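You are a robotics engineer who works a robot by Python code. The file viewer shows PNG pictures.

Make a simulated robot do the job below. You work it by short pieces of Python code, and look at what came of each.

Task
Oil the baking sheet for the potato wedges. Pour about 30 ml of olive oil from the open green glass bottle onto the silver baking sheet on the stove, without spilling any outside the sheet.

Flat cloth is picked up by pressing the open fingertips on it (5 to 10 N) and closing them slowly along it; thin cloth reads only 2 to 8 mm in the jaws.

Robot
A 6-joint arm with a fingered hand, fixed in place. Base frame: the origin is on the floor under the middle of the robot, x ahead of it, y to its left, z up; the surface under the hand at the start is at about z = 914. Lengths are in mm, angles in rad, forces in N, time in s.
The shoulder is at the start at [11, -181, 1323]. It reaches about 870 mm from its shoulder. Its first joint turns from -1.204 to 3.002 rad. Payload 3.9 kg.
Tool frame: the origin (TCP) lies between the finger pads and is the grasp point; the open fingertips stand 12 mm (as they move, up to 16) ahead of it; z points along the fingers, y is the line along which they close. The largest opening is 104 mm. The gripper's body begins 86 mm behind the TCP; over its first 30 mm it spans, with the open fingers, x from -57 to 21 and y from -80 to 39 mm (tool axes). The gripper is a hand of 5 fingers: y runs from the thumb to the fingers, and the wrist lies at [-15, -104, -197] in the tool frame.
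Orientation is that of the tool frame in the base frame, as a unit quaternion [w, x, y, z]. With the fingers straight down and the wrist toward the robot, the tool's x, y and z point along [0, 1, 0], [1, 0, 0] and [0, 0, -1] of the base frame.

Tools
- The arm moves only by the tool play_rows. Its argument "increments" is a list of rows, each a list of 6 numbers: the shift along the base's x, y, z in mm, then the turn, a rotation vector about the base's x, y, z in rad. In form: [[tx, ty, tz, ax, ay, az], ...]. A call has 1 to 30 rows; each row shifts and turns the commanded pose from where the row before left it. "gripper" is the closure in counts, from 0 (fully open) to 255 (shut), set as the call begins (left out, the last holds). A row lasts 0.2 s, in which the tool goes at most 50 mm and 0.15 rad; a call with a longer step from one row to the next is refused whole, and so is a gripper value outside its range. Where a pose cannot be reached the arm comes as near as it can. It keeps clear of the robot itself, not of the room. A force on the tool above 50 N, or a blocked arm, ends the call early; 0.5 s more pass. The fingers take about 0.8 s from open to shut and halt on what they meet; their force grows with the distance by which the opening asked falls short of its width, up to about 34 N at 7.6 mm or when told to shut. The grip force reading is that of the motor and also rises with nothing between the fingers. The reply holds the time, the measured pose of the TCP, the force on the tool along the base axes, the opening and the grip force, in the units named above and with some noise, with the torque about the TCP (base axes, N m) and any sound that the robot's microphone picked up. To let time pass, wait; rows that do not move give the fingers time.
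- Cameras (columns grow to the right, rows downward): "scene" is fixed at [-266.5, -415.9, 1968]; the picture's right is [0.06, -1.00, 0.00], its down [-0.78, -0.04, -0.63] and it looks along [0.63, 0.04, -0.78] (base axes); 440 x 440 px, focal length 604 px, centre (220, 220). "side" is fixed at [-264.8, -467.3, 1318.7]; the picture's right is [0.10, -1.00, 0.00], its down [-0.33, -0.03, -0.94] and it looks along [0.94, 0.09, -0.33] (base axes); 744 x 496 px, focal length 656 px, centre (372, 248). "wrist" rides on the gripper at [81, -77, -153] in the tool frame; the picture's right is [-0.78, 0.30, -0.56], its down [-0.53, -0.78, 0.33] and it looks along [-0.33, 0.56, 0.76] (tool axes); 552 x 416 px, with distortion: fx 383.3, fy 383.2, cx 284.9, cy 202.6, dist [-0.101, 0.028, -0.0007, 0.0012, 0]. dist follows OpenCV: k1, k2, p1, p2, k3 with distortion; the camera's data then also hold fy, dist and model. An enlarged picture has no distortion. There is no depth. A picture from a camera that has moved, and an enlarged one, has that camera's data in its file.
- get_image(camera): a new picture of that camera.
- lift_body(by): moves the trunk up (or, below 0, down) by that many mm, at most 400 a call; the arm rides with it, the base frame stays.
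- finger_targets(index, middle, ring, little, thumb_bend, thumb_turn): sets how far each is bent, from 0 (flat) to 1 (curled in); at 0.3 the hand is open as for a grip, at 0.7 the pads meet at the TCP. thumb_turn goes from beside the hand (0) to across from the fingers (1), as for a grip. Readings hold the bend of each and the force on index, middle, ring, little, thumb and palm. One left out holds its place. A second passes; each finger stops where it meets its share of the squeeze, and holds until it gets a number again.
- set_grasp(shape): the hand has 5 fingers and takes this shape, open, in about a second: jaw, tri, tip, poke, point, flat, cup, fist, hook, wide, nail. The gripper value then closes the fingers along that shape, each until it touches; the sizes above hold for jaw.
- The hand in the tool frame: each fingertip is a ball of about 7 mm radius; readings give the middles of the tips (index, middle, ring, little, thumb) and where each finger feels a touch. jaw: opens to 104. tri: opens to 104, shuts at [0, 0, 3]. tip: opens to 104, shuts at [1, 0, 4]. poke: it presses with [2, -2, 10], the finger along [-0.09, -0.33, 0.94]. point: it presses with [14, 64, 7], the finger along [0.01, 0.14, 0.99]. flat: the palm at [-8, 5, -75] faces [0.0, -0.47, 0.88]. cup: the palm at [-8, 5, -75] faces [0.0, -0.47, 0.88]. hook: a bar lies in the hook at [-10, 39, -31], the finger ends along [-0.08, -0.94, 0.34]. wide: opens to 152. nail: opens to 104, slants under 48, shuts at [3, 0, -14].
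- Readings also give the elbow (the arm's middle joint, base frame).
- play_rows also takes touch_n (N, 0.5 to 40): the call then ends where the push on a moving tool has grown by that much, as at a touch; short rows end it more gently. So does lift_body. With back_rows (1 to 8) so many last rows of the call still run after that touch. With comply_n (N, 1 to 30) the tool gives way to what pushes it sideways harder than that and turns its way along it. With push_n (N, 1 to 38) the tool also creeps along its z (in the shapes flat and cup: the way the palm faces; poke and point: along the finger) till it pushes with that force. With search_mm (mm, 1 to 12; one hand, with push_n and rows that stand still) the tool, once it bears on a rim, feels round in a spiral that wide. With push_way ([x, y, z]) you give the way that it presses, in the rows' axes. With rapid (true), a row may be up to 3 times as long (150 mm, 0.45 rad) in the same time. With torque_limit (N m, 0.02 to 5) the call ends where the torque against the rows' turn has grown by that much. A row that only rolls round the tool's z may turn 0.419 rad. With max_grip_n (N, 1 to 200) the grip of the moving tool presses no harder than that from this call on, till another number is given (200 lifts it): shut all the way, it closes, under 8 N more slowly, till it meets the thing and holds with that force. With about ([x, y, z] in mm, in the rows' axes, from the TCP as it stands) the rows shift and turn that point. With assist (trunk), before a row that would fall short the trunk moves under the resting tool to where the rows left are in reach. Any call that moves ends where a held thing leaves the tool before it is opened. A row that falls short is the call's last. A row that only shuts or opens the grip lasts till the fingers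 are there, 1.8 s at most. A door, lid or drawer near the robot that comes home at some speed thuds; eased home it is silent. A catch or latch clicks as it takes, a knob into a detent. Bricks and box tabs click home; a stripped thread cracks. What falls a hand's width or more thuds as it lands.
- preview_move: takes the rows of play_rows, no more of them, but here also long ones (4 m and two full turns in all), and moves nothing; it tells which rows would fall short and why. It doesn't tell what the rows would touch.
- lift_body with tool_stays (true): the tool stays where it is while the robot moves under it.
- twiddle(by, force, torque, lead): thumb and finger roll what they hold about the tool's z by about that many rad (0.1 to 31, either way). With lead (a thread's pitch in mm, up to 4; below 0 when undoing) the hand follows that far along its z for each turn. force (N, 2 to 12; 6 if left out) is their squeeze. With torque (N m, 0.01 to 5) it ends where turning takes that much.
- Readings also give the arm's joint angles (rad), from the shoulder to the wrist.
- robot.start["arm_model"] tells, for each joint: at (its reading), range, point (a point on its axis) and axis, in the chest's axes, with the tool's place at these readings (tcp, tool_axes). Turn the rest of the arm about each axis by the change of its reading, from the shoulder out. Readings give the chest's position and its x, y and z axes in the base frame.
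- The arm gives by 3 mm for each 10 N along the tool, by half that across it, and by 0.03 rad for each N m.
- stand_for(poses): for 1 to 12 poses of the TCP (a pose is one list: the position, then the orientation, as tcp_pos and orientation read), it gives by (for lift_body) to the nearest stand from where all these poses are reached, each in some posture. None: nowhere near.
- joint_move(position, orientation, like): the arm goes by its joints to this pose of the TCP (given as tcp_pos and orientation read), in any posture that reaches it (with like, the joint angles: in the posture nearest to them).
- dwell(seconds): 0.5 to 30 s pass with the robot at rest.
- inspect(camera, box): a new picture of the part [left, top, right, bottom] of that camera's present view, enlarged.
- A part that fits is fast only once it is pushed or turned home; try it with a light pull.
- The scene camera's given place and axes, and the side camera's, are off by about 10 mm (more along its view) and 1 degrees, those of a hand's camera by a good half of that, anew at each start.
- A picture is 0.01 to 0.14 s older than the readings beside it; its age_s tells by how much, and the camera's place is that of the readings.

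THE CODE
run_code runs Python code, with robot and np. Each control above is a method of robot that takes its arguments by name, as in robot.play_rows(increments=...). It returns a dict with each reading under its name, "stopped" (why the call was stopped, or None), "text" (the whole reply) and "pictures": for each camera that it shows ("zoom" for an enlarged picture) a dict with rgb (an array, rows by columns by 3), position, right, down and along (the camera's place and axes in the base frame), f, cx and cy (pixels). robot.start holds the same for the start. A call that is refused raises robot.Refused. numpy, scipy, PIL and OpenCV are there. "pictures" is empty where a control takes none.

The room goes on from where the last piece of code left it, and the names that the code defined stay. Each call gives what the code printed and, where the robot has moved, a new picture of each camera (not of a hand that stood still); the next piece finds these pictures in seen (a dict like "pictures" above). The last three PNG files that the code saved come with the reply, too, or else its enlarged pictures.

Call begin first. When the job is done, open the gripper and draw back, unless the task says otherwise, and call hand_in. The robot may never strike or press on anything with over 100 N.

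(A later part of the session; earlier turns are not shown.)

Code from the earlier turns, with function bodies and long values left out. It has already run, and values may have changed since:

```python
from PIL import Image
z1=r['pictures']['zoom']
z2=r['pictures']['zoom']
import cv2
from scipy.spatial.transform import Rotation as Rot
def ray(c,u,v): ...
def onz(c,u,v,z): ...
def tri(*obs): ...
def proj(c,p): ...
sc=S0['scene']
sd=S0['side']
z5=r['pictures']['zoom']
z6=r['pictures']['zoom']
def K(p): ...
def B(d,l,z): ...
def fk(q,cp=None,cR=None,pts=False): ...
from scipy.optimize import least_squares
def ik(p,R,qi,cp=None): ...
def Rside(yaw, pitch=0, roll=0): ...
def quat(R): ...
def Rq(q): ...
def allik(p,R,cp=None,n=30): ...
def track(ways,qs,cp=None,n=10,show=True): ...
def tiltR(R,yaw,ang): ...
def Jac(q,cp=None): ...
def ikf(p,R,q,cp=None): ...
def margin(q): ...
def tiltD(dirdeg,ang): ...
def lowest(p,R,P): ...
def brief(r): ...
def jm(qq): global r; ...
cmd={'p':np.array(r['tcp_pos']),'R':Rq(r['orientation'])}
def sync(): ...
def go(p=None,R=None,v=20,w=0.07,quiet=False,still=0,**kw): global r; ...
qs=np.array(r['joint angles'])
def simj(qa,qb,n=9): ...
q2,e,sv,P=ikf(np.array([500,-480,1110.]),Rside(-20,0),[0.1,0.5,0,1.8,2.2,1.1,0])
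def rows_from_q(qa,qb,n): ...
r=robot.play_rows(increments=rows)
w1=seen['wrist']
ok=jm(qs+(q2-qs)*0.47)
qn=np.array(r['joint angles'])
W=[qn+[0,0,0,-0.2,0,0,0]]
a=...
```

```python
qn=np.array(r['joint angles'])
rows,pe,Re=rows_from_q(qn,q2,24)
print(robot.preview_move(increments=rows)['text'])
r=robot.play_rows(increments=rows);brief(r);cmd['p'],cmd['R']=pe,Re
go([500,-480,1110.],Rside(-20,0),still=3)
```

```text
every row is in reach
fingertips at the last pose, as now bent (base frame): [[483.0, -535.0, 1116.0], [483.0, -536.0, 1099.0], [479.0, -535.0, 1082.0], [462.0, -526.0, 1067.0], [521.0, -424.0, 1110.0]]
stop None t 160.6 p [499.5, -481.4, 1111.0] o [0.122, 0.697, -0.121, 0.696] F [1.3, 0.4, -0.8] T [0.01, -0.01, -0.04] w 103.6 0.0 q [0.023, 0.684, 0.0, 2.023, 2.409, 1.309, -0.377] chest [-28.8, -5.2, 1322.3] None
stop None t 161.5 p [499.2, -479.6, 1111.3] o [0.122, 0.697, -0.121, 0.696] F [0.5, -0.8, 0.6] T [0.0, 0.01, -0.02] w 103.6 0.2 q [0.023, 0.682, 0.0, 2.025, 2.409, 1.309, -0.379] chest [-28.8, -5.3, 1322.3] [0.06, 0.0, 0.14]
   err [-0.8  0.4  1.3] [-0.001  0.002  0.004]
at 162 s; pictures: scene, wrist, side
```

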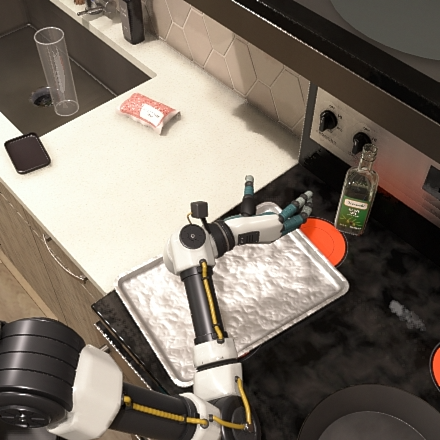

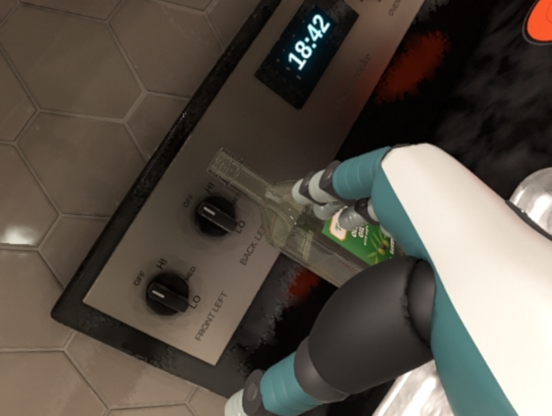

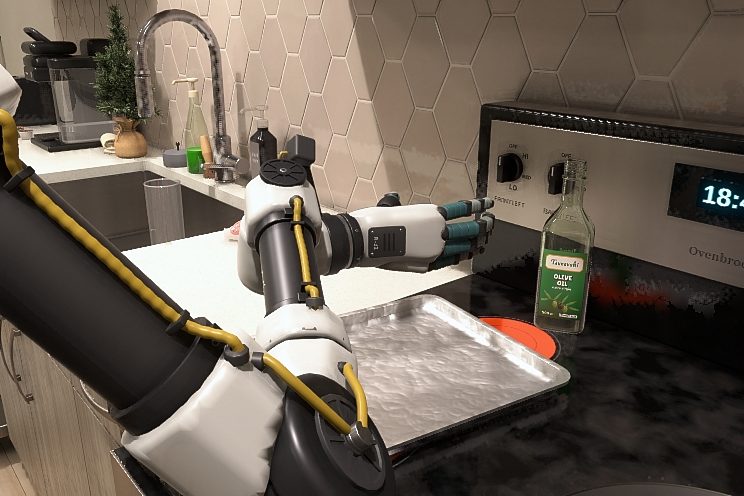

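```python
views=[]
def snap(name=None):
    global r
    out={}
    for c in ('wrist','scene','side'):
        x=robot.get_image(camera=c);out[c]=x['pictures'][c]
    out['r']=r;views.append(out);return out
def tips(r): return np.array(r['tcp_pos'])+np.array(r['fingertips'])@Rq(r['orientation']).T
def zoom(cam,box,fn=None):
    z=robot.inspect(camera=cam,box=[int(b) for b in box])['pictures']['zoom']
    if fn: Image.fromarray(z['rgb']).save(fn)
    return z
def mark(c,pts,fn,scale=1,col=(255,0,0)):
    im=np.ascontiguousarray(cv2.resize(c['rgb'],None,fx=scale,fy=scale,interpolation=cv2.INTER_CUBIC))
    for p in pts:
        u=proj(c,p)*scale
        cv2.drawMarker(im,(int(round(u[0])),int(round(u[1]))),col,cv2.MARKER_CROSS,9,1)
    Image.fromarray(im).save(fn)
r=robot.dwell(seconds=1)
v0=snap();T=tips(r);print(T)
za=zoom('scene',[225,160,335,270]);mark(za,T,'z1.png',2)
zb=zoom('side',[370,170,520,290]);mark(zb,T,'z2.png')
mark(v0['wrist'],list(T)+[[589,-652,1148],[589,-652,921]],'z3.png',2)
```

```text
[[ 482.361 -535.277 1117.492]
 [ 483.74  -537.292 1099.592]
 [ 479.388 -534.267 1083.195]
 [ 461.899 -526.406 1067.915]
 [ 521.314 -424.642 1111.101]]
at 163 s; pictures: scene, wrist, side, z1.png, z2.png, z3.png
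```

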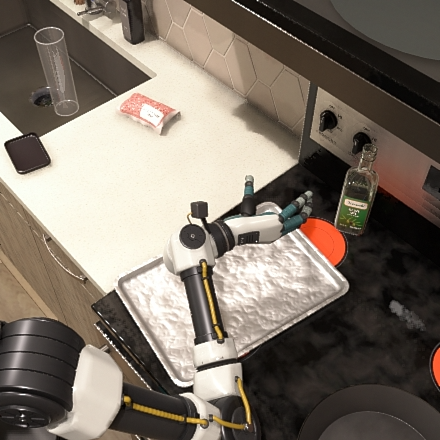

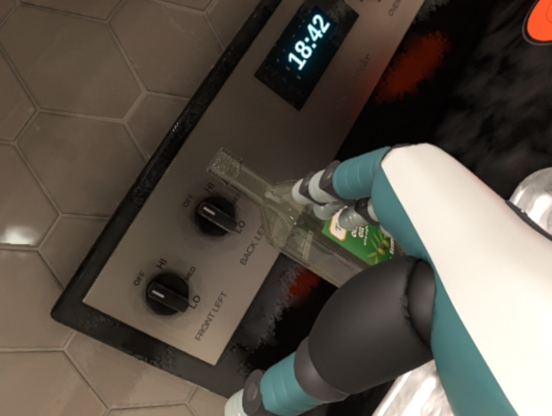

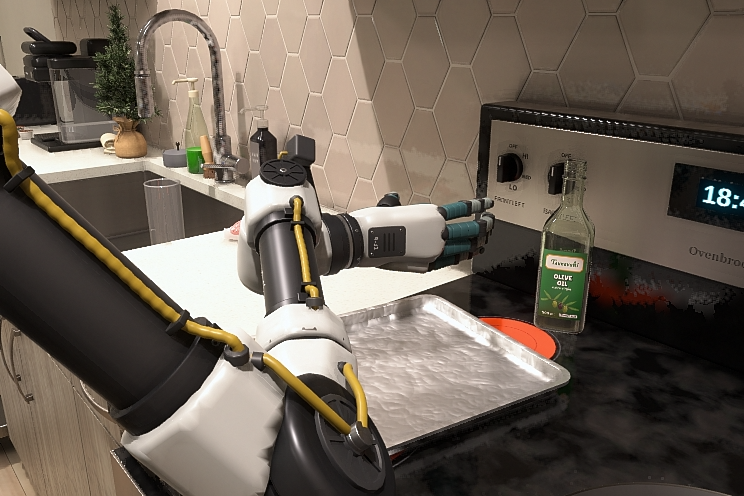

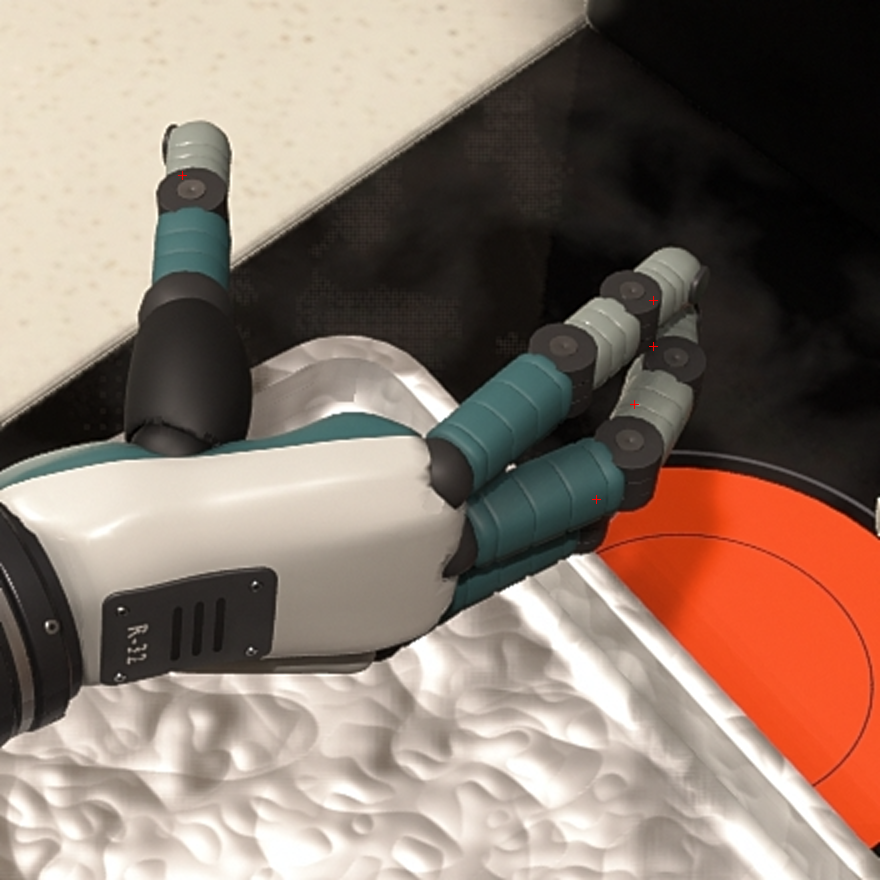

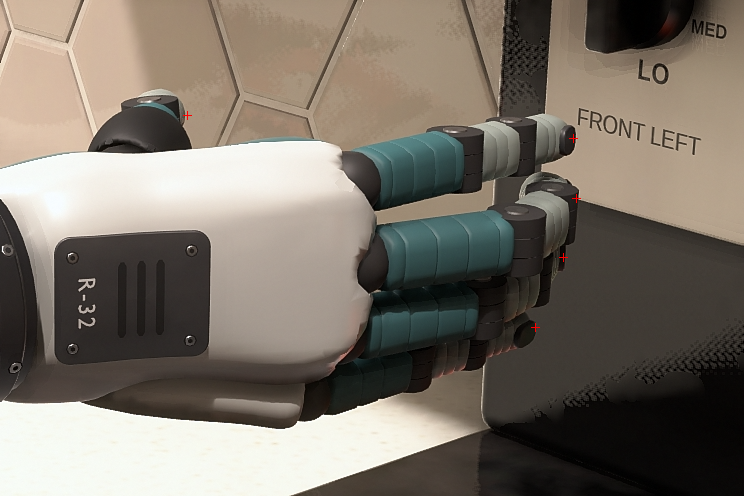

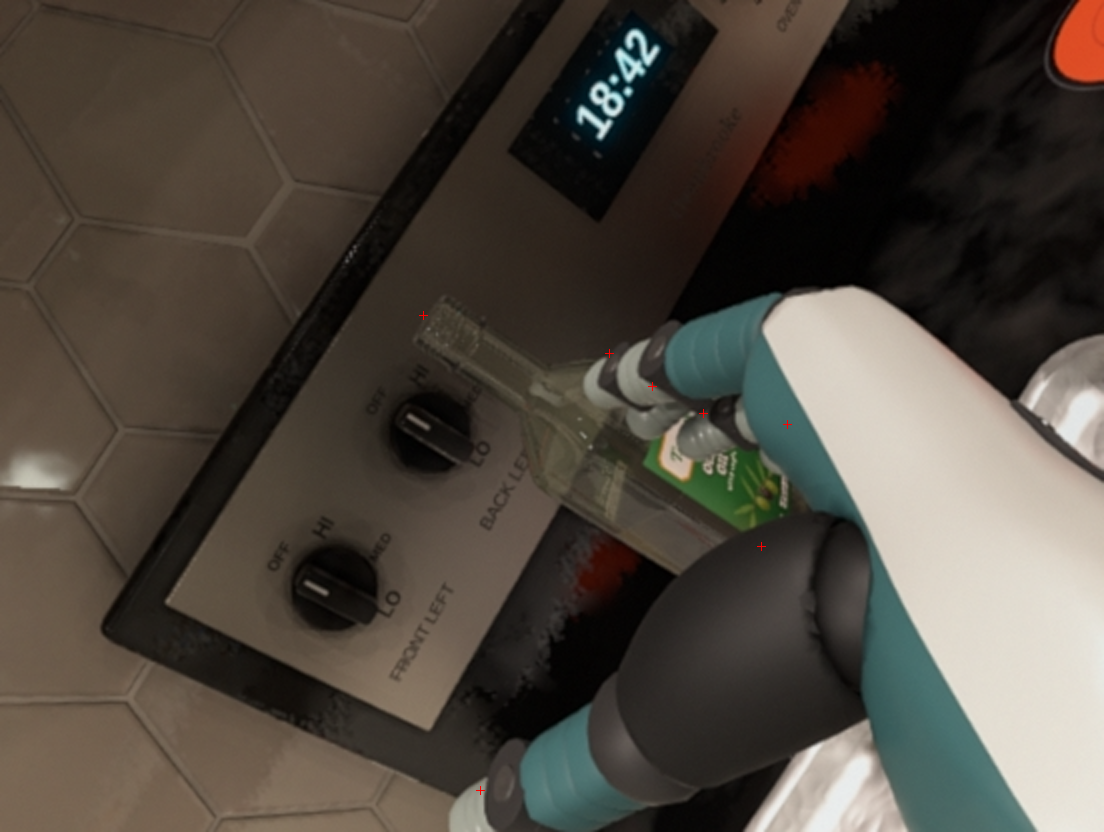

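```python
w=v0['wrist'];Rt=Rq(r['orientation']);pt_=np.array(r['tcp_pos'])
camP=Rt.T@(w['position']-pt_);camR=Rt.T@np.array([w['right'],w['down'],w['along']]).T;print(camP,camR)
def wcam(p,R,cP=None,cR=None):
    cP=camP if cP is None else cP;cR=camR if cR is None else cR
    c=dict(w);c.pop('rgb');M=R@cR
    c.update(position=np.array(p)+R@cP,right=M[:,0],down=M[:,1],along=M[:,2]);return c
cands=[([480,-500,1060],-25,20,0),([460,-540,1060],-35,15,0),([540,-480,1060],-45,15,0),([430,-600,1060],-10,15,0),([470,-560,1050],-20,25,20),([560,-480,1070],-20,20,-15),([420,-620,1060],-25,10,0)]
qq=np.array(r['joint angles'])
for p,yaw,pit,rol in cands:
    R=Rside(yaw,pit,rol);c=wcam(p,R);q,e,sv,P=ikf(np.array(p,float),R,qq)
    print(p,yaw,pit,proj(c,[589,-652,1148]).round(),proj(c,[589,-652,921]).round(),q.round(2),round(margin(q),2),round(lowest(np.array(p),R,P)),K(np.array(p)+R@[0,74,11]).round())
```

```text
[  78.552  -77.358 -151.573] [[-0.778 -0.534 -0.331]
 [ 0.297 -0.777  0.555]
 [-0.553  0.334  0.763]]
[480, -500, 1060] -25 20 [ 91. 109.] [261. 266.] [ 0.05  0.78  0.    1.98  2.72  1.52 -0.58] 0.14 1002 [ 728.   80. 1056.]
[460, -540, 1060] -35 15 [ 40. 198.] [250. 337.] [ 0.06  0.76  0.    1.91  2.59  1.58 -0.46] 0.27 1001 [ 730.  128. 1057.]
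[540, -480, 1060] -45 15 [101. 126.] [281. 275.] [ 0.41  0.3   0.    1.61  2.11  1.56 -0.62] 0.44 979 [ 732.   32. 1057.]
[430, -600, 1060] -10 15 [ 47. 191.] [255. 331.] [-0.61  1.63  0.    1.88  2.96  1.16  0.41] -0.1 1001 [ 779.  175. 1057.]
[470, -560, 1050] -20 25 [-31. 175.] [229. 270.] [ 0.03  1.11  0.    1.81  3.29  1.41 -0.27] -0.43 977 [ 757.  127. 1022.]
[560, -480, 1070] -20 20 [254.  58.] [357. 263.] [ 0.21  0.58  0.    1.8   2.51  1.21 -0.9 ] 0.36 993 [ 781.    1. 1084.]
[420, -620, 1060] -25 10 [  3. 284.] [249. 406.] [-0.3   1.24  0.    1.85  2.84  1.33  0.07] 0.02 1001 [ 771.  207. 1058.]
at 163 s; pictures: none, as the robot has not moved
```

```python
for i,(p,yaw,pit,rol) in enumerate([([460,-540,1070],-35,15,0),([480,-500,1065],-25,18,0),([540,-480,1070],-45,15,0),([560,-480,1075],-20,20,-15)]):
    if not go(p,Rside(yaw,pit,rol),still=2,v=15,w=0.05): break
    r=robot.dwell(seconds=1);snap()
big=np.vstack([np.hstack([views[1]['wrist']['rgb'],views[2]['wrist']['rgb']]),np.hstack([views[3]['wrist']['rgb'],views[4]['wrist']['rgb']])])
Image.fromarray(big).save('z1.png')
```

```text
stop None t 164.8 p [459.2, -539.4, 1069.4] o [0.183, 0.757, -0.236, 0.581] F [0.1, 0.5, 0.8] T [0.0, 0.02, -0.01] w 103.6 0.0 q [0.063, 0.784, 0.0, 1.944, 2.609, 1.611, -0.482] chest [-28.8, -5.5, 1322.3] [-0.3, -0.17, -0.44]
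   err [-0.8  0.6 -0.6] [-0.003  0.001  0.004]
stop None t 167.0 p [479.2, -499.1, 1065.8] o [0.127, 0.79, -0.172, 0.575] F [-0.6, 0.7, 0.3] T [0.02, 0.0, -0.02] w 103.6 0.2 q [0.042, 0.771, 0.0, 2.005, 2.684, 1.513, -0.567] chest [-28.8, -5.3, 1322.3] [0.15, 0.22, -0.08]
   err [-0.8  0.9  0.8] [-0.004 -0.001  0.006]
stop None t 170.9 p [541.1, -478.8, 1070.7] o [0.23, 0.735, -0.303, 0.562] F [1.0, -0.6, 0.2] T [0.03, -0.02, -0.01] w 103.6 0.1 q [0.417, 0.3, 0.0, 1.653, 2.115, 1.581, -0.661] chest [-28.2, -3.9, 1321.3] [0.0, -0.08, 0.04]
   err [1.1 1.2 0.7] [0.005 0.001 0.005]
stop None t 174.8 p [558.7, -479.1, 1075.9] o [0.172, 0.82, -0.033, 0.545] F [-0.6, 0.2, 0.2] T [0.0, 0.02, 0.03] w 103.6 0.1 q [0.215, 0.586, 0.0, 1.824, 2.517, 1.225, -0.925] chest [-27.4, -4.9, 1321.3] [-0.3, 0.01, 0.35]
   err [-1.3  0.9  0.9] [-0.001  0.006  0.004]
at 176 s; pictures: scene, wrist, side, z1.png
```

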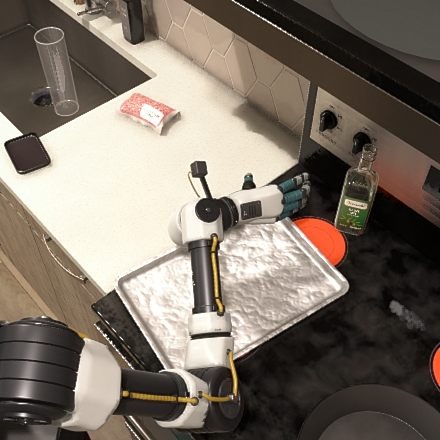

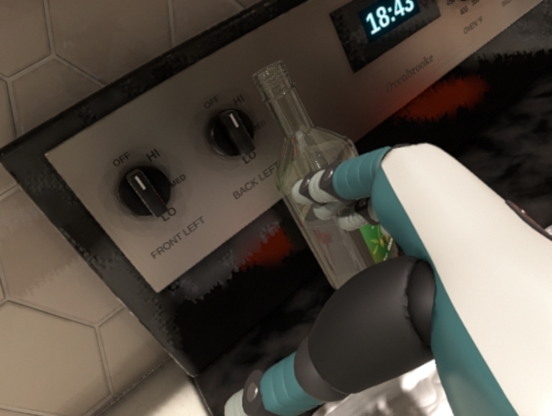

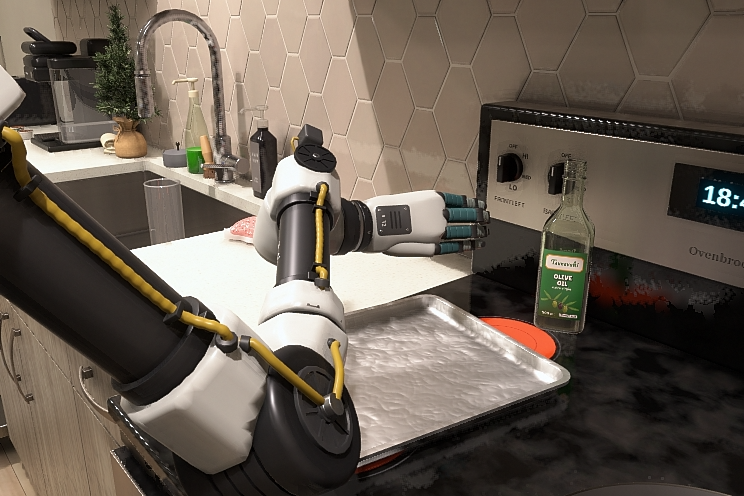

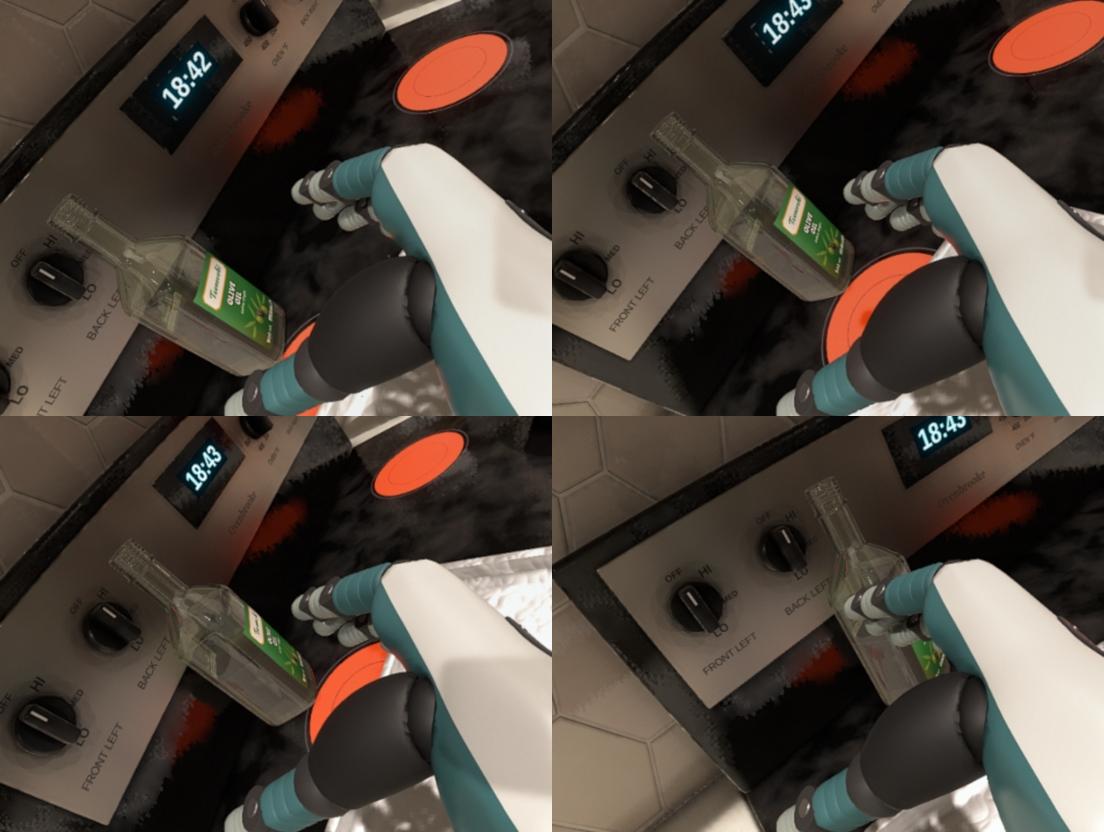

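```python
def big(c,fn,s=2,gam=0.7):
    im=cv2.resize(c['rgb'],None,fx=s,fy=s,interpolation=cv2.INTER_CUBIC)
    im=(255*(im/255.)**gam).astype(np.uint8);Image.fromarray(im).save(fn)
for i in (1,2,3): big(views[i]['wrist'],f'z{i}.png')
```

```text
at 176 s; pictures: z1.png, z2.png, z3.png
```

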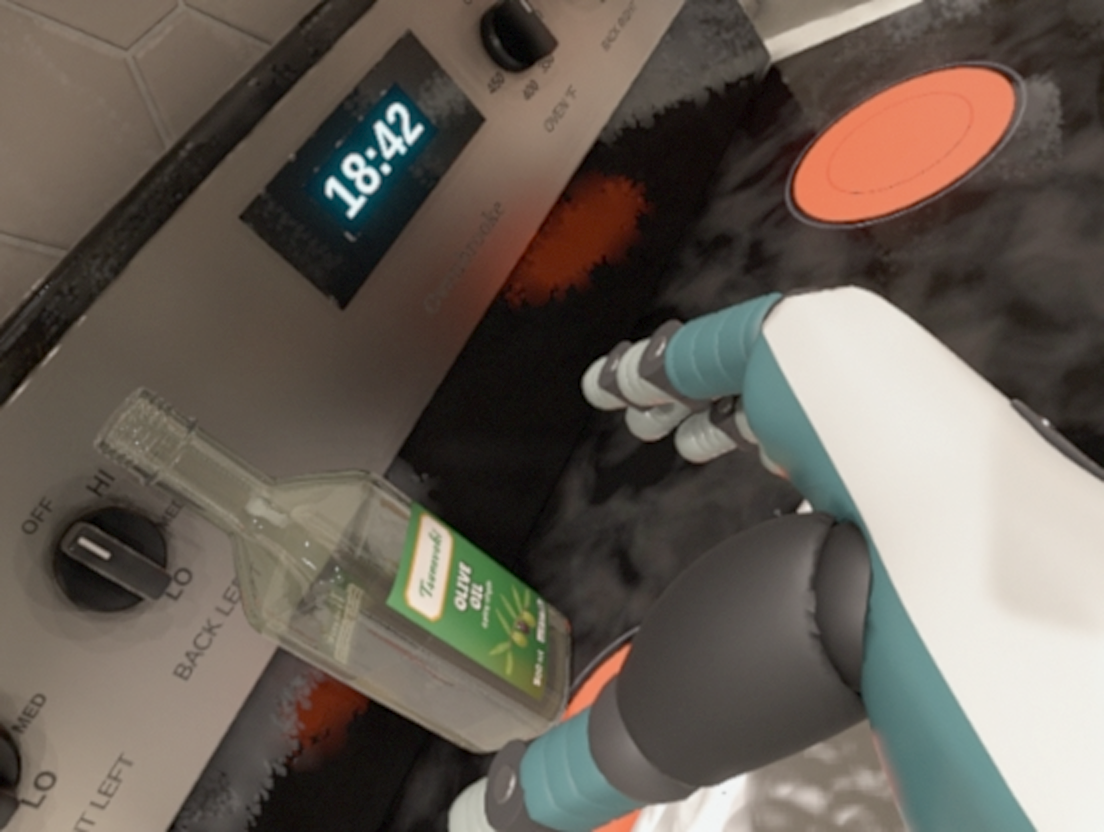

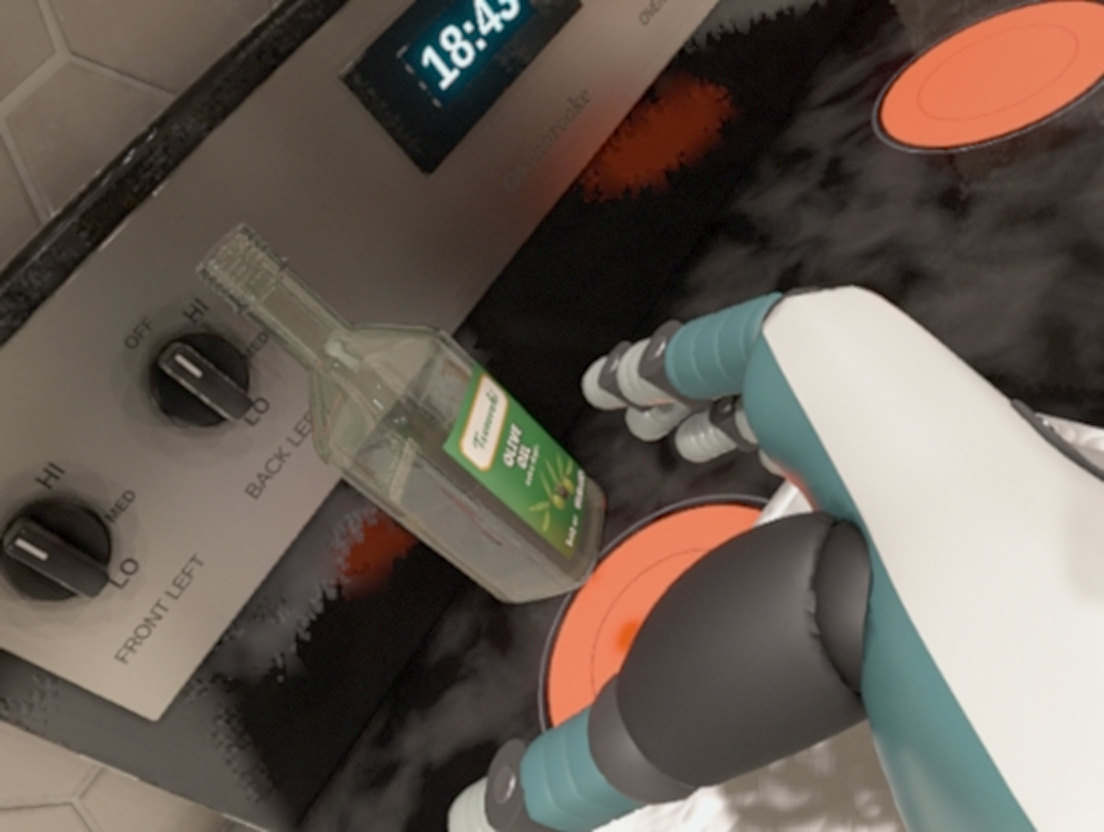

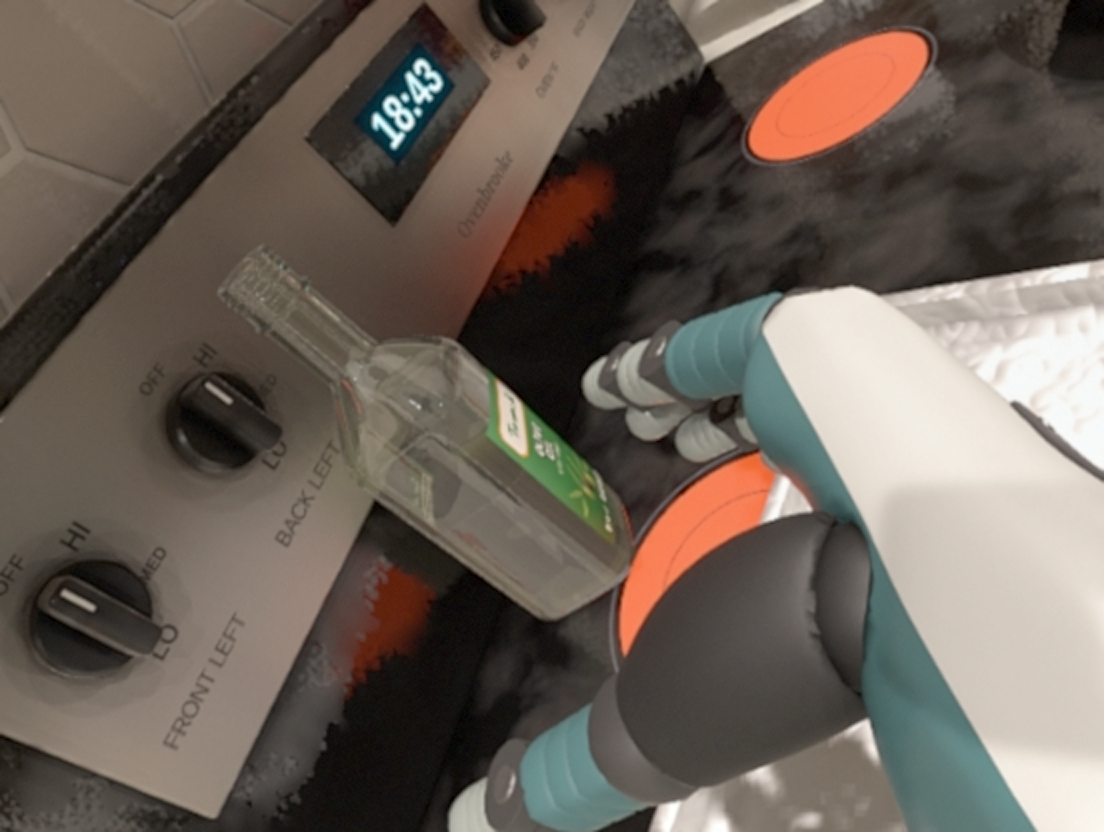

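```python
big(views[4]['wrist'],'z1.png');big(z5,'z2.png',2,0.8);big(z6,'z3.png',1.5,0.8)
```

```text
at 176 s; pictures: z1.png, z2.png, z3.png
```

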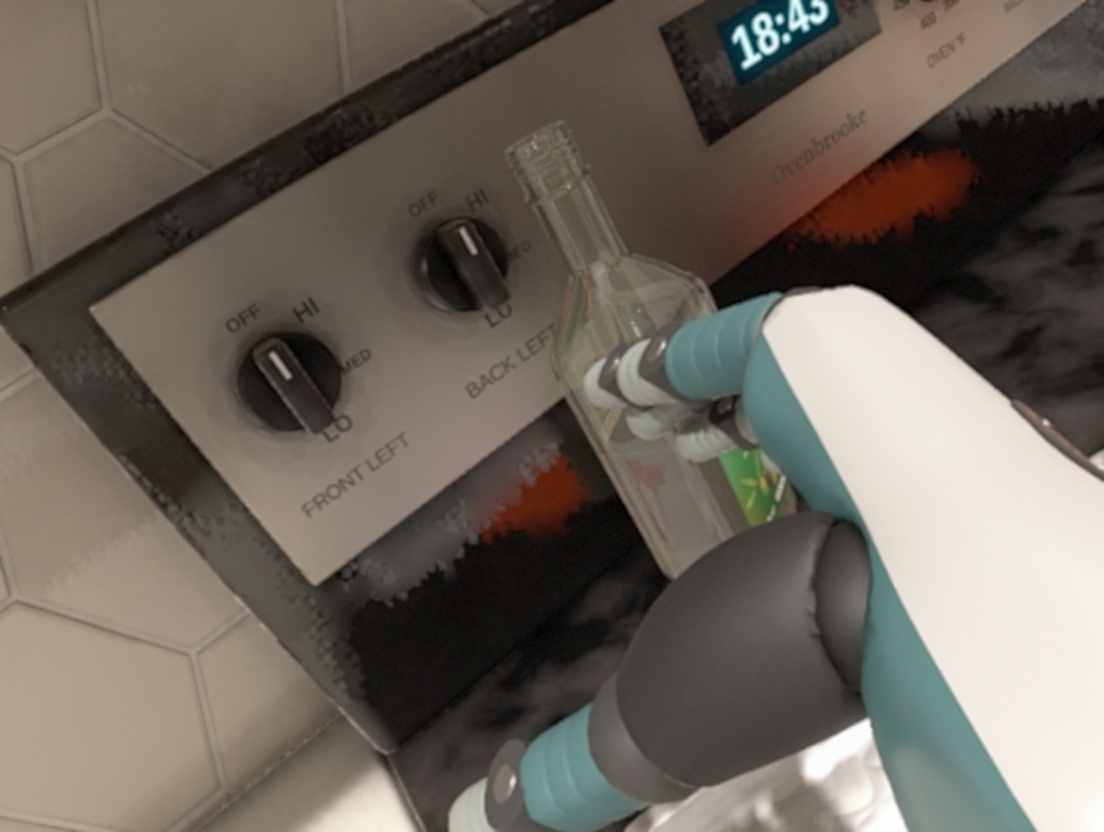

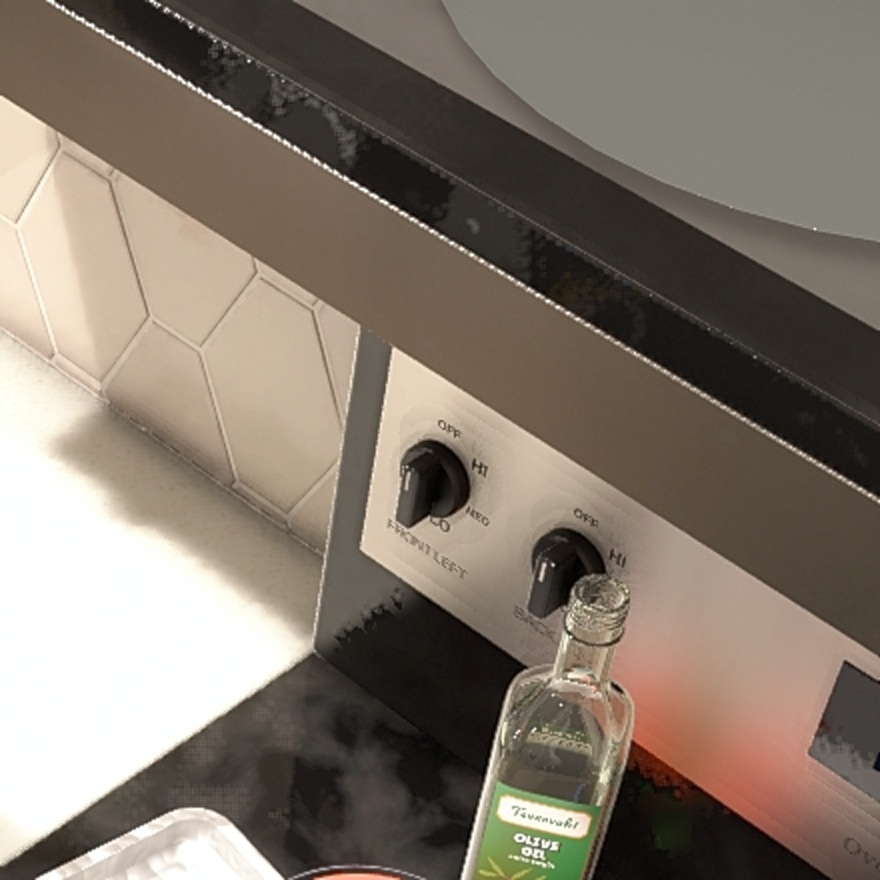

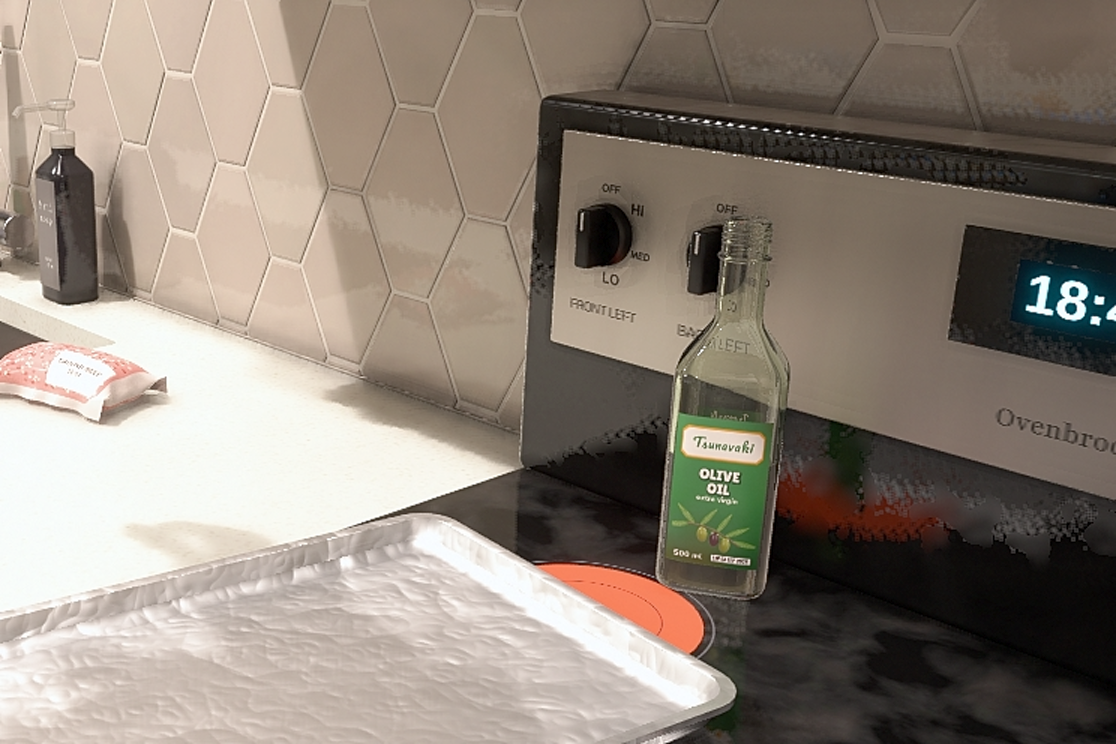

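```python
obs=[]
def add(c,kind,s,**pts):
    for n,(u,v) in pts.items(): obs.append((c,kind,n,np.array([(u+.5)/s-.5,(v+.5)/s-.5]),s))
Wv=[v['wrist'] for v in views]
add(Wv[0],'w',2,pTL=(166,604),pBL=(430,731),dTL=(508,151),dBL=(599,221),dBR=(718,32),k1=(315,587),k2=(418,421),lTL=(643,461),m=(429,320))
add(Wv[1],'w',2,dTL=(239,217),dBL=(343,310),dTR=(410,30),dBR=(485,120),k2=(94,548),lTL=(387,602),lTR=(412,503),lBL=(537,703),m=(118,417),sBR=(770,62))
add(Wv[2],'w',2,dTL=(339,75),dBL=(429,175),dBR=(582,5),k1=(32,549),k2=(188,366),pBL=(156,720),lTL=(444,447),lTR=(474,363),lBL=(571,561),m=(222,250))
add(Wv[3],'w',2,dTL=(304,138),dBL=(393,225),dTR=(425,3),dBR=(490,82),k1=(78,600),k2=(219,393),pBL=(216,819),lTL=(487,433),lTR=(488,369),lBL=(612,543),m=(243,271),sBR=(704,62))
add(Wv[4],'w',2,pTL=(89,308),pBL=(315,586),dTL=(659,27),dBL=(709,146),dBR=(880,33),k1=(280,366),k2=(467,241),m=(537,140),sBL=(388,754))
add(z5,'c',2,pBL=(361,548),dTL=(845,660),dBL=(808,755),k1=(408,479),k2=(543,574),m=(601,594),lTL=(494,782),lTR=(600,808),sBL=(314,652))
add(z6,'s',1.5,pTL=(564,130),pBL=(551,341),dTL=(966,225),dBL=(948,340),k1=(582,222),k2=(696,247),m=(747,220),lTL=(679,413),lTR=(773,423),lBL=(665,561),lBR=(757,571),sBL=(522,466))
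add(z2,'c',1,lBL=(157,353),lBR=(246,374))
add(sd,'s',1,sFL=(108,400));add(sc,'c',1,sFL=(91,305))
T=tips(views[0]['r']);fixed={'ti':T[0],'tm':T[1],'tr':T[2],'tt':T[4]}
add(za,'c',2,tt=(197,148),ti=(675,277));add(zb,'s',1,ti=(552,137),tt=(160,110))
add(Wv[0],'w',2,ti=(606,384),tr=(697,440),tm=(648,418),tt=(472,818))
names=sorted({o[2] for o in obs}-set(fixed))
def corr(c,x):
    M=np.array([c['right'],c['down'],c['along']]).T
    M2=M@cv2.Rodrigues(np.array(x[3:6],float))[0]
    d={k:v for k,v in c.items()};d.update(position=np.array(c['position'])+M@x[:3],right=M2[:,0],down=M2[:,1],along=M2[:,2]);return d
off={'w':0,'c':6,'s':12}
L0=np.array([tri(*[(c,*uv) for c,k,n,uv,s in obs if n==nm])[0] for nm in names])
def resid(x):
    L=dict(zip(names,x[18:].reshape(-1,3)));L.update(fixed);e=[]
    for c,k,n,uv,s in obs:
        sig=(0.8 if k=='w' else 1.2)*(3 if n in fixed else 1)*(2 if n=='m' else 1)
        e+=list((proj(corr(c,x[off[k]:off[k]+6]),L[n])-uv)/sig)
    pr=np.r_[[5]*3,[.01]*3,[10]*3,[.017]*3,[10]*3,[.017]*3]
    return np.r_[e,x[:18]/pr]
sol=least_squares(resid,np.r_[np.zeros(18),L0.ravel()],loss='soft_l1',x_scale='jac')
X=sol.x;print(X[:18].reshape(3,6),np.sqrt(np.mean(sol.fun**2)),np.abs(sol.fun).max())
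LM=dict(zip(names,X[18:].reshape(-1,3)))
for n in names: print(n,LM[n].round(1),K(LM[n]).round(1))
def cal(c,k): return corr(c,X[off[k]:off[k]+6])
```

```text
[[ 1.862 -6.315 -5.187  0.004 -0.008  0.002]
 [-1.385 19.691  5.186  0.012 -0.001 -0.013]
 [ 4.899  7.163  1.769  0.007  0.004 -0.012]] 0.8081700961515702 4.261838343682977
dBL [ 532.3 -755.2 1098.6] [ 910.4  157.6 1098.6]
dBR [ 429.5 -865.5 1098. ] [ 915.7  308.3 1098. ]
dTL [ 532.9 -755.2 1162.3] [ 910.9  157.2 1162.3]
dTR [ 428.5 -869.5 1160.5] [ 917.8  311.8 1160.5]
k1 [ 681.4 -565.  1129.1] [ 881.3  -82.3 1129.1]
k2 [ 617.7 -629.2 1129.1] [ 881.7    8.1 1129.1]
lBL [ 558.1 -619.6  944.3] [832.8  43.5 944.3]
lBR [ 537.7 -669.3  949.9] [853.5  93.  949.9]
lTL [ 555.9 -617.3 1040.7] [ 829.6   43.4 1040.7]
lTR [ 543.7 -668.6 1039.1] [ 857.2   88.3 1039.1]
m [ 579.  -649.5 1152.1] [ 868.7   49.9 1152.1]
pBL [ 734.6 -554.7 1031.6] [ 911.7 -127.2 1031.6]
pTL [ 732.7 -553.1 1181.5] [ 909.2 -127.  1181.5]
sBL [ 759.8 -541.1  926.2] [ 919.9 -154.6  926.2]
sBR [  220.2 -1086.    929.3] [923.6 612.2 929.3]
sFL [ 339.8 -122.1  912.9] [ 326.6 -154.   912.9]
at 176 s; pictures: none, as the robot has not moved
```

```python
def bottle_lines(cx,cy,yaw,a=31,rc=8,zs=(922,1010,1075),neck=((1152,14),(1105,13))):
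    Ls=[];Rz=Rot.from_euler('z',yaw,degrees=True).as_matrix()
    ring=[]
    for k,(sx,sy) in enumerate(((1,1),(-1,1),(-1,-1),(1,-1))):
        for t in np.linspace(0,np.pi/2,5): ring.append([sx*(a-rc)+rc*np.cos(t+k*np.pi/2),sy*(a-rc)+rc*np.sin(t+k*np.pi/2),0])
    ring=np.array(ring+ring[:1])@Rz.T
    for z in zs: Ls.append(ring+[cx,cy,z])
    for z,rr in neck: Ls.append(np.array([[cx+rr*np.cos(t),cy+rr*np.sin(t),z] for t in np.linspace(0,2*np.pi,25)]))
    return Ls
def overlay(c,Ls,s=2,gam=.7,crop=None):
    im=cv2.resize(c['rgb'],None,fx=s,fy=s,interpolation=cv2.INTER_CUBIC);im=np.ascontiguousarray((255*(im/255.)**gam).astype(np.uint8))
    for L in Ls:
        P=np.array([(proj(c,p)+.5)*s-.5 for p in L]);cv2.polylines(im,[np.round(P*16).astype(np.int32)],False,(0,80,255),1,cv2.LINE_AA,4)
    return im if crop is None else im[crop[1]:crop[3],crop[0]:crop[2]]
Ls=bottle_lines(579.5,-650,-13.4)
Image.fromarray(np.hstack([overlay(cal(Wv[2],'w'),Ls,3,crop=(250,300,950,950)),overlay(cal(Wv[3],'w'),Ls,3,crop=(300,320,1000,970))])).save('z1.png')
Image.fromarray(np.hstack([overlay(cal(z1,'s'),Ls,2,crop=(500,50,1000,930)),overlay(cal(z2,'c'),Ls,2,crop=(200,0,700,880))])).save('z2.png')
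```

```text
at 176 s; pictures: z1.png, z2.png
```

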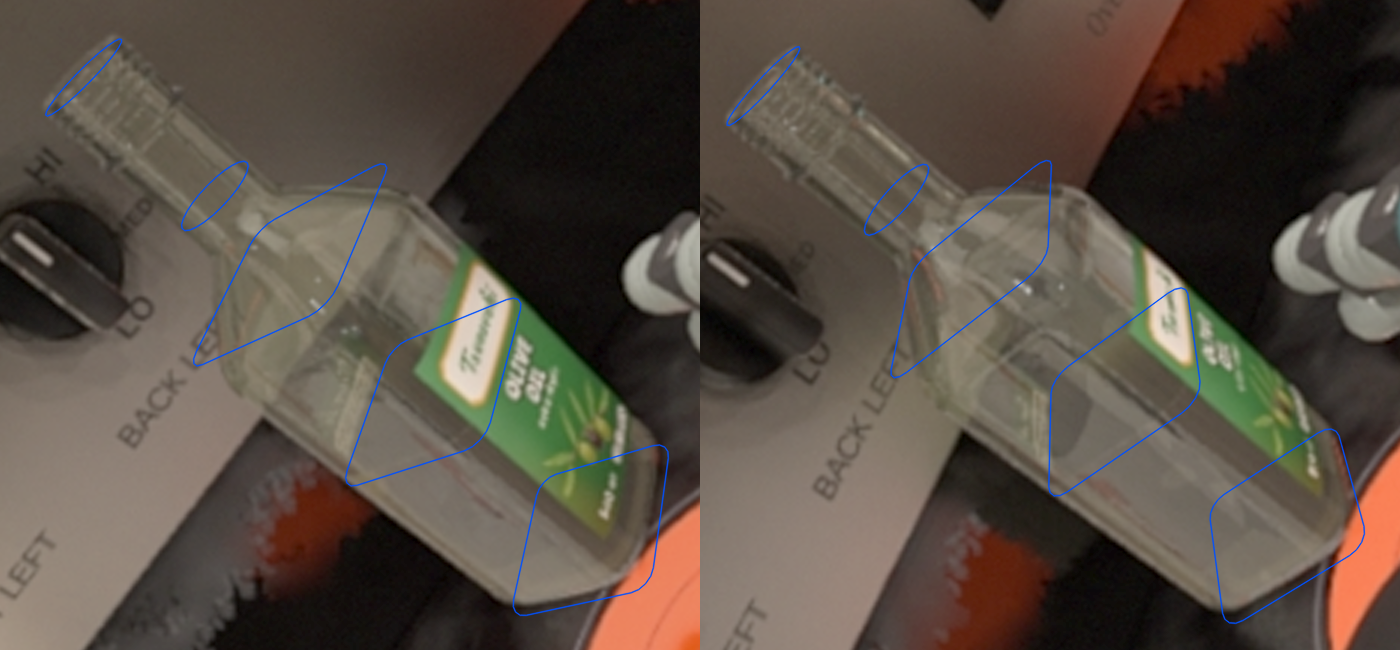

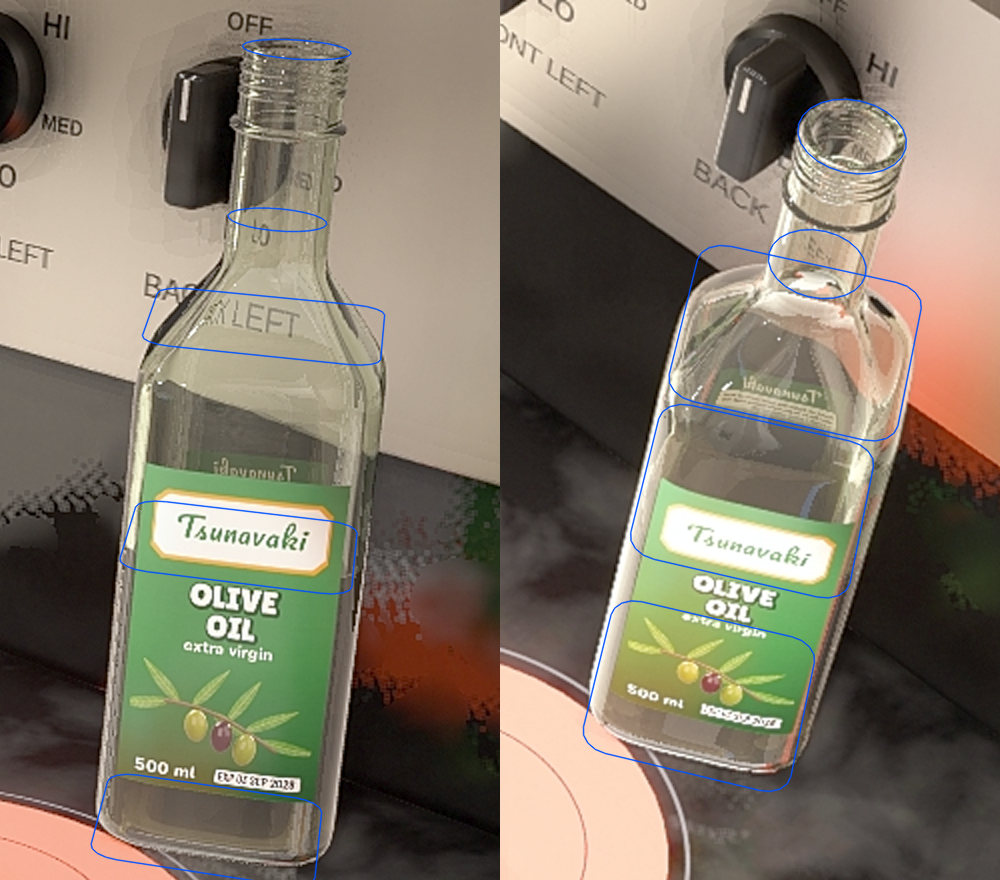

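```python
csd,csc=cal(sd,'s'),cal(sc,'c')
SH={}
for n,a,b in [('FL',(158,362),(117,281)),('BL',(428,294),(272,202)),('BR',(570,376),(349,288)),('FR',(235,494),(180,387))]:
    SH[n],e=tri((csd,*a),(csc,*b));print(n,SH[n].round(),e)
print('centre',np.mean(list(SH.values()),0))
P=fk(np.array(views[0]['r']['joint angles']),np.array(views[0]['r']['chest position']),pts=True)[2]
print(P[5],proj(csd,P[5]),proj(csd,P[5]-[0,0,50]),proj(csd,P[6]))
for g in (30,50,70,100):
    r=robot.play_rows(increments=[[0]*6]*4,gripper=g);print(g,r['grip_width'],r['fingertips'])
r=robot.play_rows(increments=[[0]*6]*4,gripper=35);print(r['grip_width'],r['fingertips'])
BC=np.array([579.5,-650,0.]);YAW=-13.4;av=np.array([np.cos(np.radians(YAW)),np.sin(np.radians(YAW)),0]);rt=np.array([av[1],-av[0],0])
Rg=Rside(YAW,6);G=BC-7*av+[0,0,1033]
qq=np.array(r['joint angles'])
for p in (G-100*av+[0,0,15],G-50*av,G,G+B(-40,0,10),G+B(-80,0,60)):
    qq,e,sv,P=ikf(p,Rg,qq);print(p.round(),qq.round(2),round(sv,2),round(margin(qq),2),P[3].round(),P[4].round(),P[5].round())
```

```text
FL [ 380. -169.  943.] [3.3, 3.3]
BL [ 610. -474.  947.] [3.5, 3.5]
BR [ 396. -632.  946.] [0.6, 0.6]
FR [ 166. -322.  946.] [0.5, 0.5]
centre [ 388.062 -399.222  945.616]
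[ 346.738 -314.422 1097.465] [273.508 248.567] [275.233 294.486] [323.764 241.077]
30 92.6 [[6.4, 53.2, 3.7], [-10.9, 52.9, 4.8], [-26.8, 54.1, 0.5], [-43.2, 53.1, -16.5], [-0.8, -53.6, 2.9]]
50 83.9 [[5.7, 49.9, 4.1], [-10.8, 47.9, 3.9], [-26.5, 49.8, 0.4], [-43.4, 48.3, -15.4], [0.0, -50.0, 3.1]]
70 75.0 [[5.8, 44.5, 4.2], [-11.0, 45.2, 4.0], [-27.4, 43.8, 0.0], [-43.1, 46.0, -13.4], [-1.1, -45.7, 3.2]]
100 62.3 [[5.7, 39.3, 4.1], [-11.5, 37.9, 4.0], [-27.1, 40.2, 0.1], [-43.3, 41.8, -12.3], [0.2, -40.2, 3.2]]
88.3 [[5.6, 52.0, 3.9], [-12.0, 52.8, 3.7], [-27.1, 52.0, 0.3], [-43.4, 50.9, -15.4], [0.2, -52.9, 2.9]]
[ 475. -625. 1048.] [-0.16  1.09  0.    1.66  2.66  0.96  0.03] 0.4 0.2 [  15. -476. 1167.] [ 111. -494. 1141.] [ 307. -478. 1054.]
[ 524. -637. 1033.] [ 0.08  0.9   0.    1.44  2.58  0.78 -0.14] 0.36 0.28 [  57. -442. 1120.] [ 151. -475. 1101.] [ 356. -489. 1039.]
[ 573. -648. 1033.] [ 0.31  0.79  0.    1.21  2.51  0.64 -0.25] 0.29 0.35 [ 110. -416. 1109.] [ 200. -460. 1091.] [ 405. -501. 1039.]
[ 544. -620. 1043.] [ 0.15  0.85  0.    1.44  2.59  0.8  -0.23] 0.36 0.27 [  72. -431. 1112.] [ 167. -463. 1098.] [ 376. -473. 1049.]
[ 516. -592. 1093.] [ 0.    1.03  0.    1.72  2.75  1.02 -0.2 ] 0.43 0.11 [  41. -466. 1153.] [ 141. -479. 1145.] [ 348. -444. 1099.]
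at 183 s; pictures: scene, wrist, side
```

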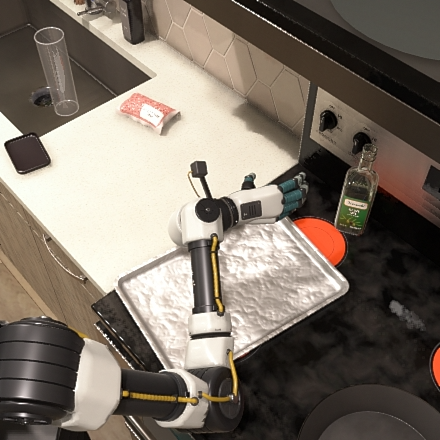

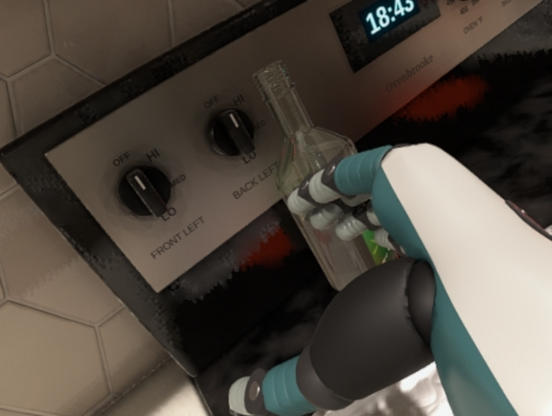

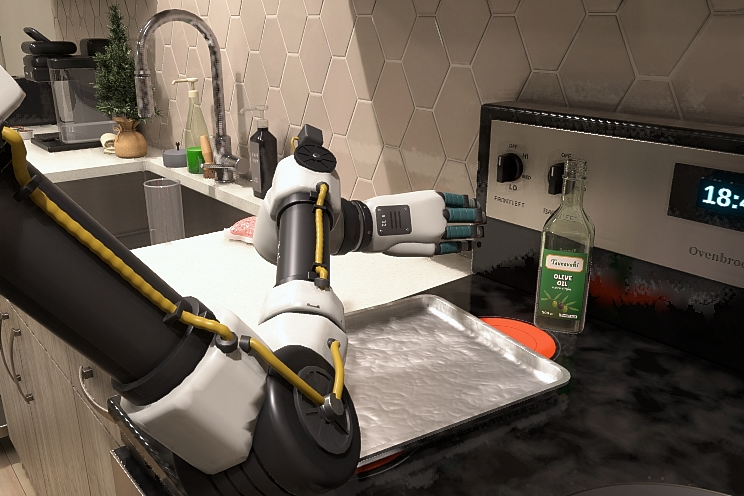

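```python
G=BC-4*av+[0,0,1033]
go(G-110*av+[0,0,15],Rg,v=15,w=.05)
go(G-70*av,Rg,v=10,still=3)
v5=snap()
Ls=bottle_lines(579.5,-650,YAW,zs=(928,1014,1060))
Image.fromarray(overlay(cal(v5['wrist'],'w'),Ls,2)).save('z1.png')
zz=zoom('scene',[270,130,400,260]);Image.fromarray(overlay(cal(zz,'c'),Ls,2)).save('z2.png')
```

```text
stop None t 185.5 p [468.2, -624.1, 1048.8] o [0.076, 0.739, -0.084, 0.664] F [-0.2, 0.3, 0.3] T [-0.01, -0.02, 0.0] w 88.3 0.1 q [-0.206, 1.127, 0.0, 1.702, 2.672, 0.993, 0.063] chest [-29.6, -6.9, 1320.9] None
   err [-0.4 -0.5  0.8] [-0.     0.002  0.007]
stop None t 187.2 p [507.1, -631.6, 1034.7] o [0.078, 0.74, -0.084, 0.663] F [0.1, 1.2, 0.7] T [-0.02, -0.03, -0.03] w 88.3 0.1 q [-0.007, 0.956, 0.0, 1.531, 2.606, 0.845, -0.094] chest [-29.4, -6.6, 1320.9] [-0.04, -0.36, -0.04]
   err [-0.4  1.3  1.7] [-0.003  0.005  0.004]
at 187 s; pictures: scene, wrist, side, z1.png, z2.png
```

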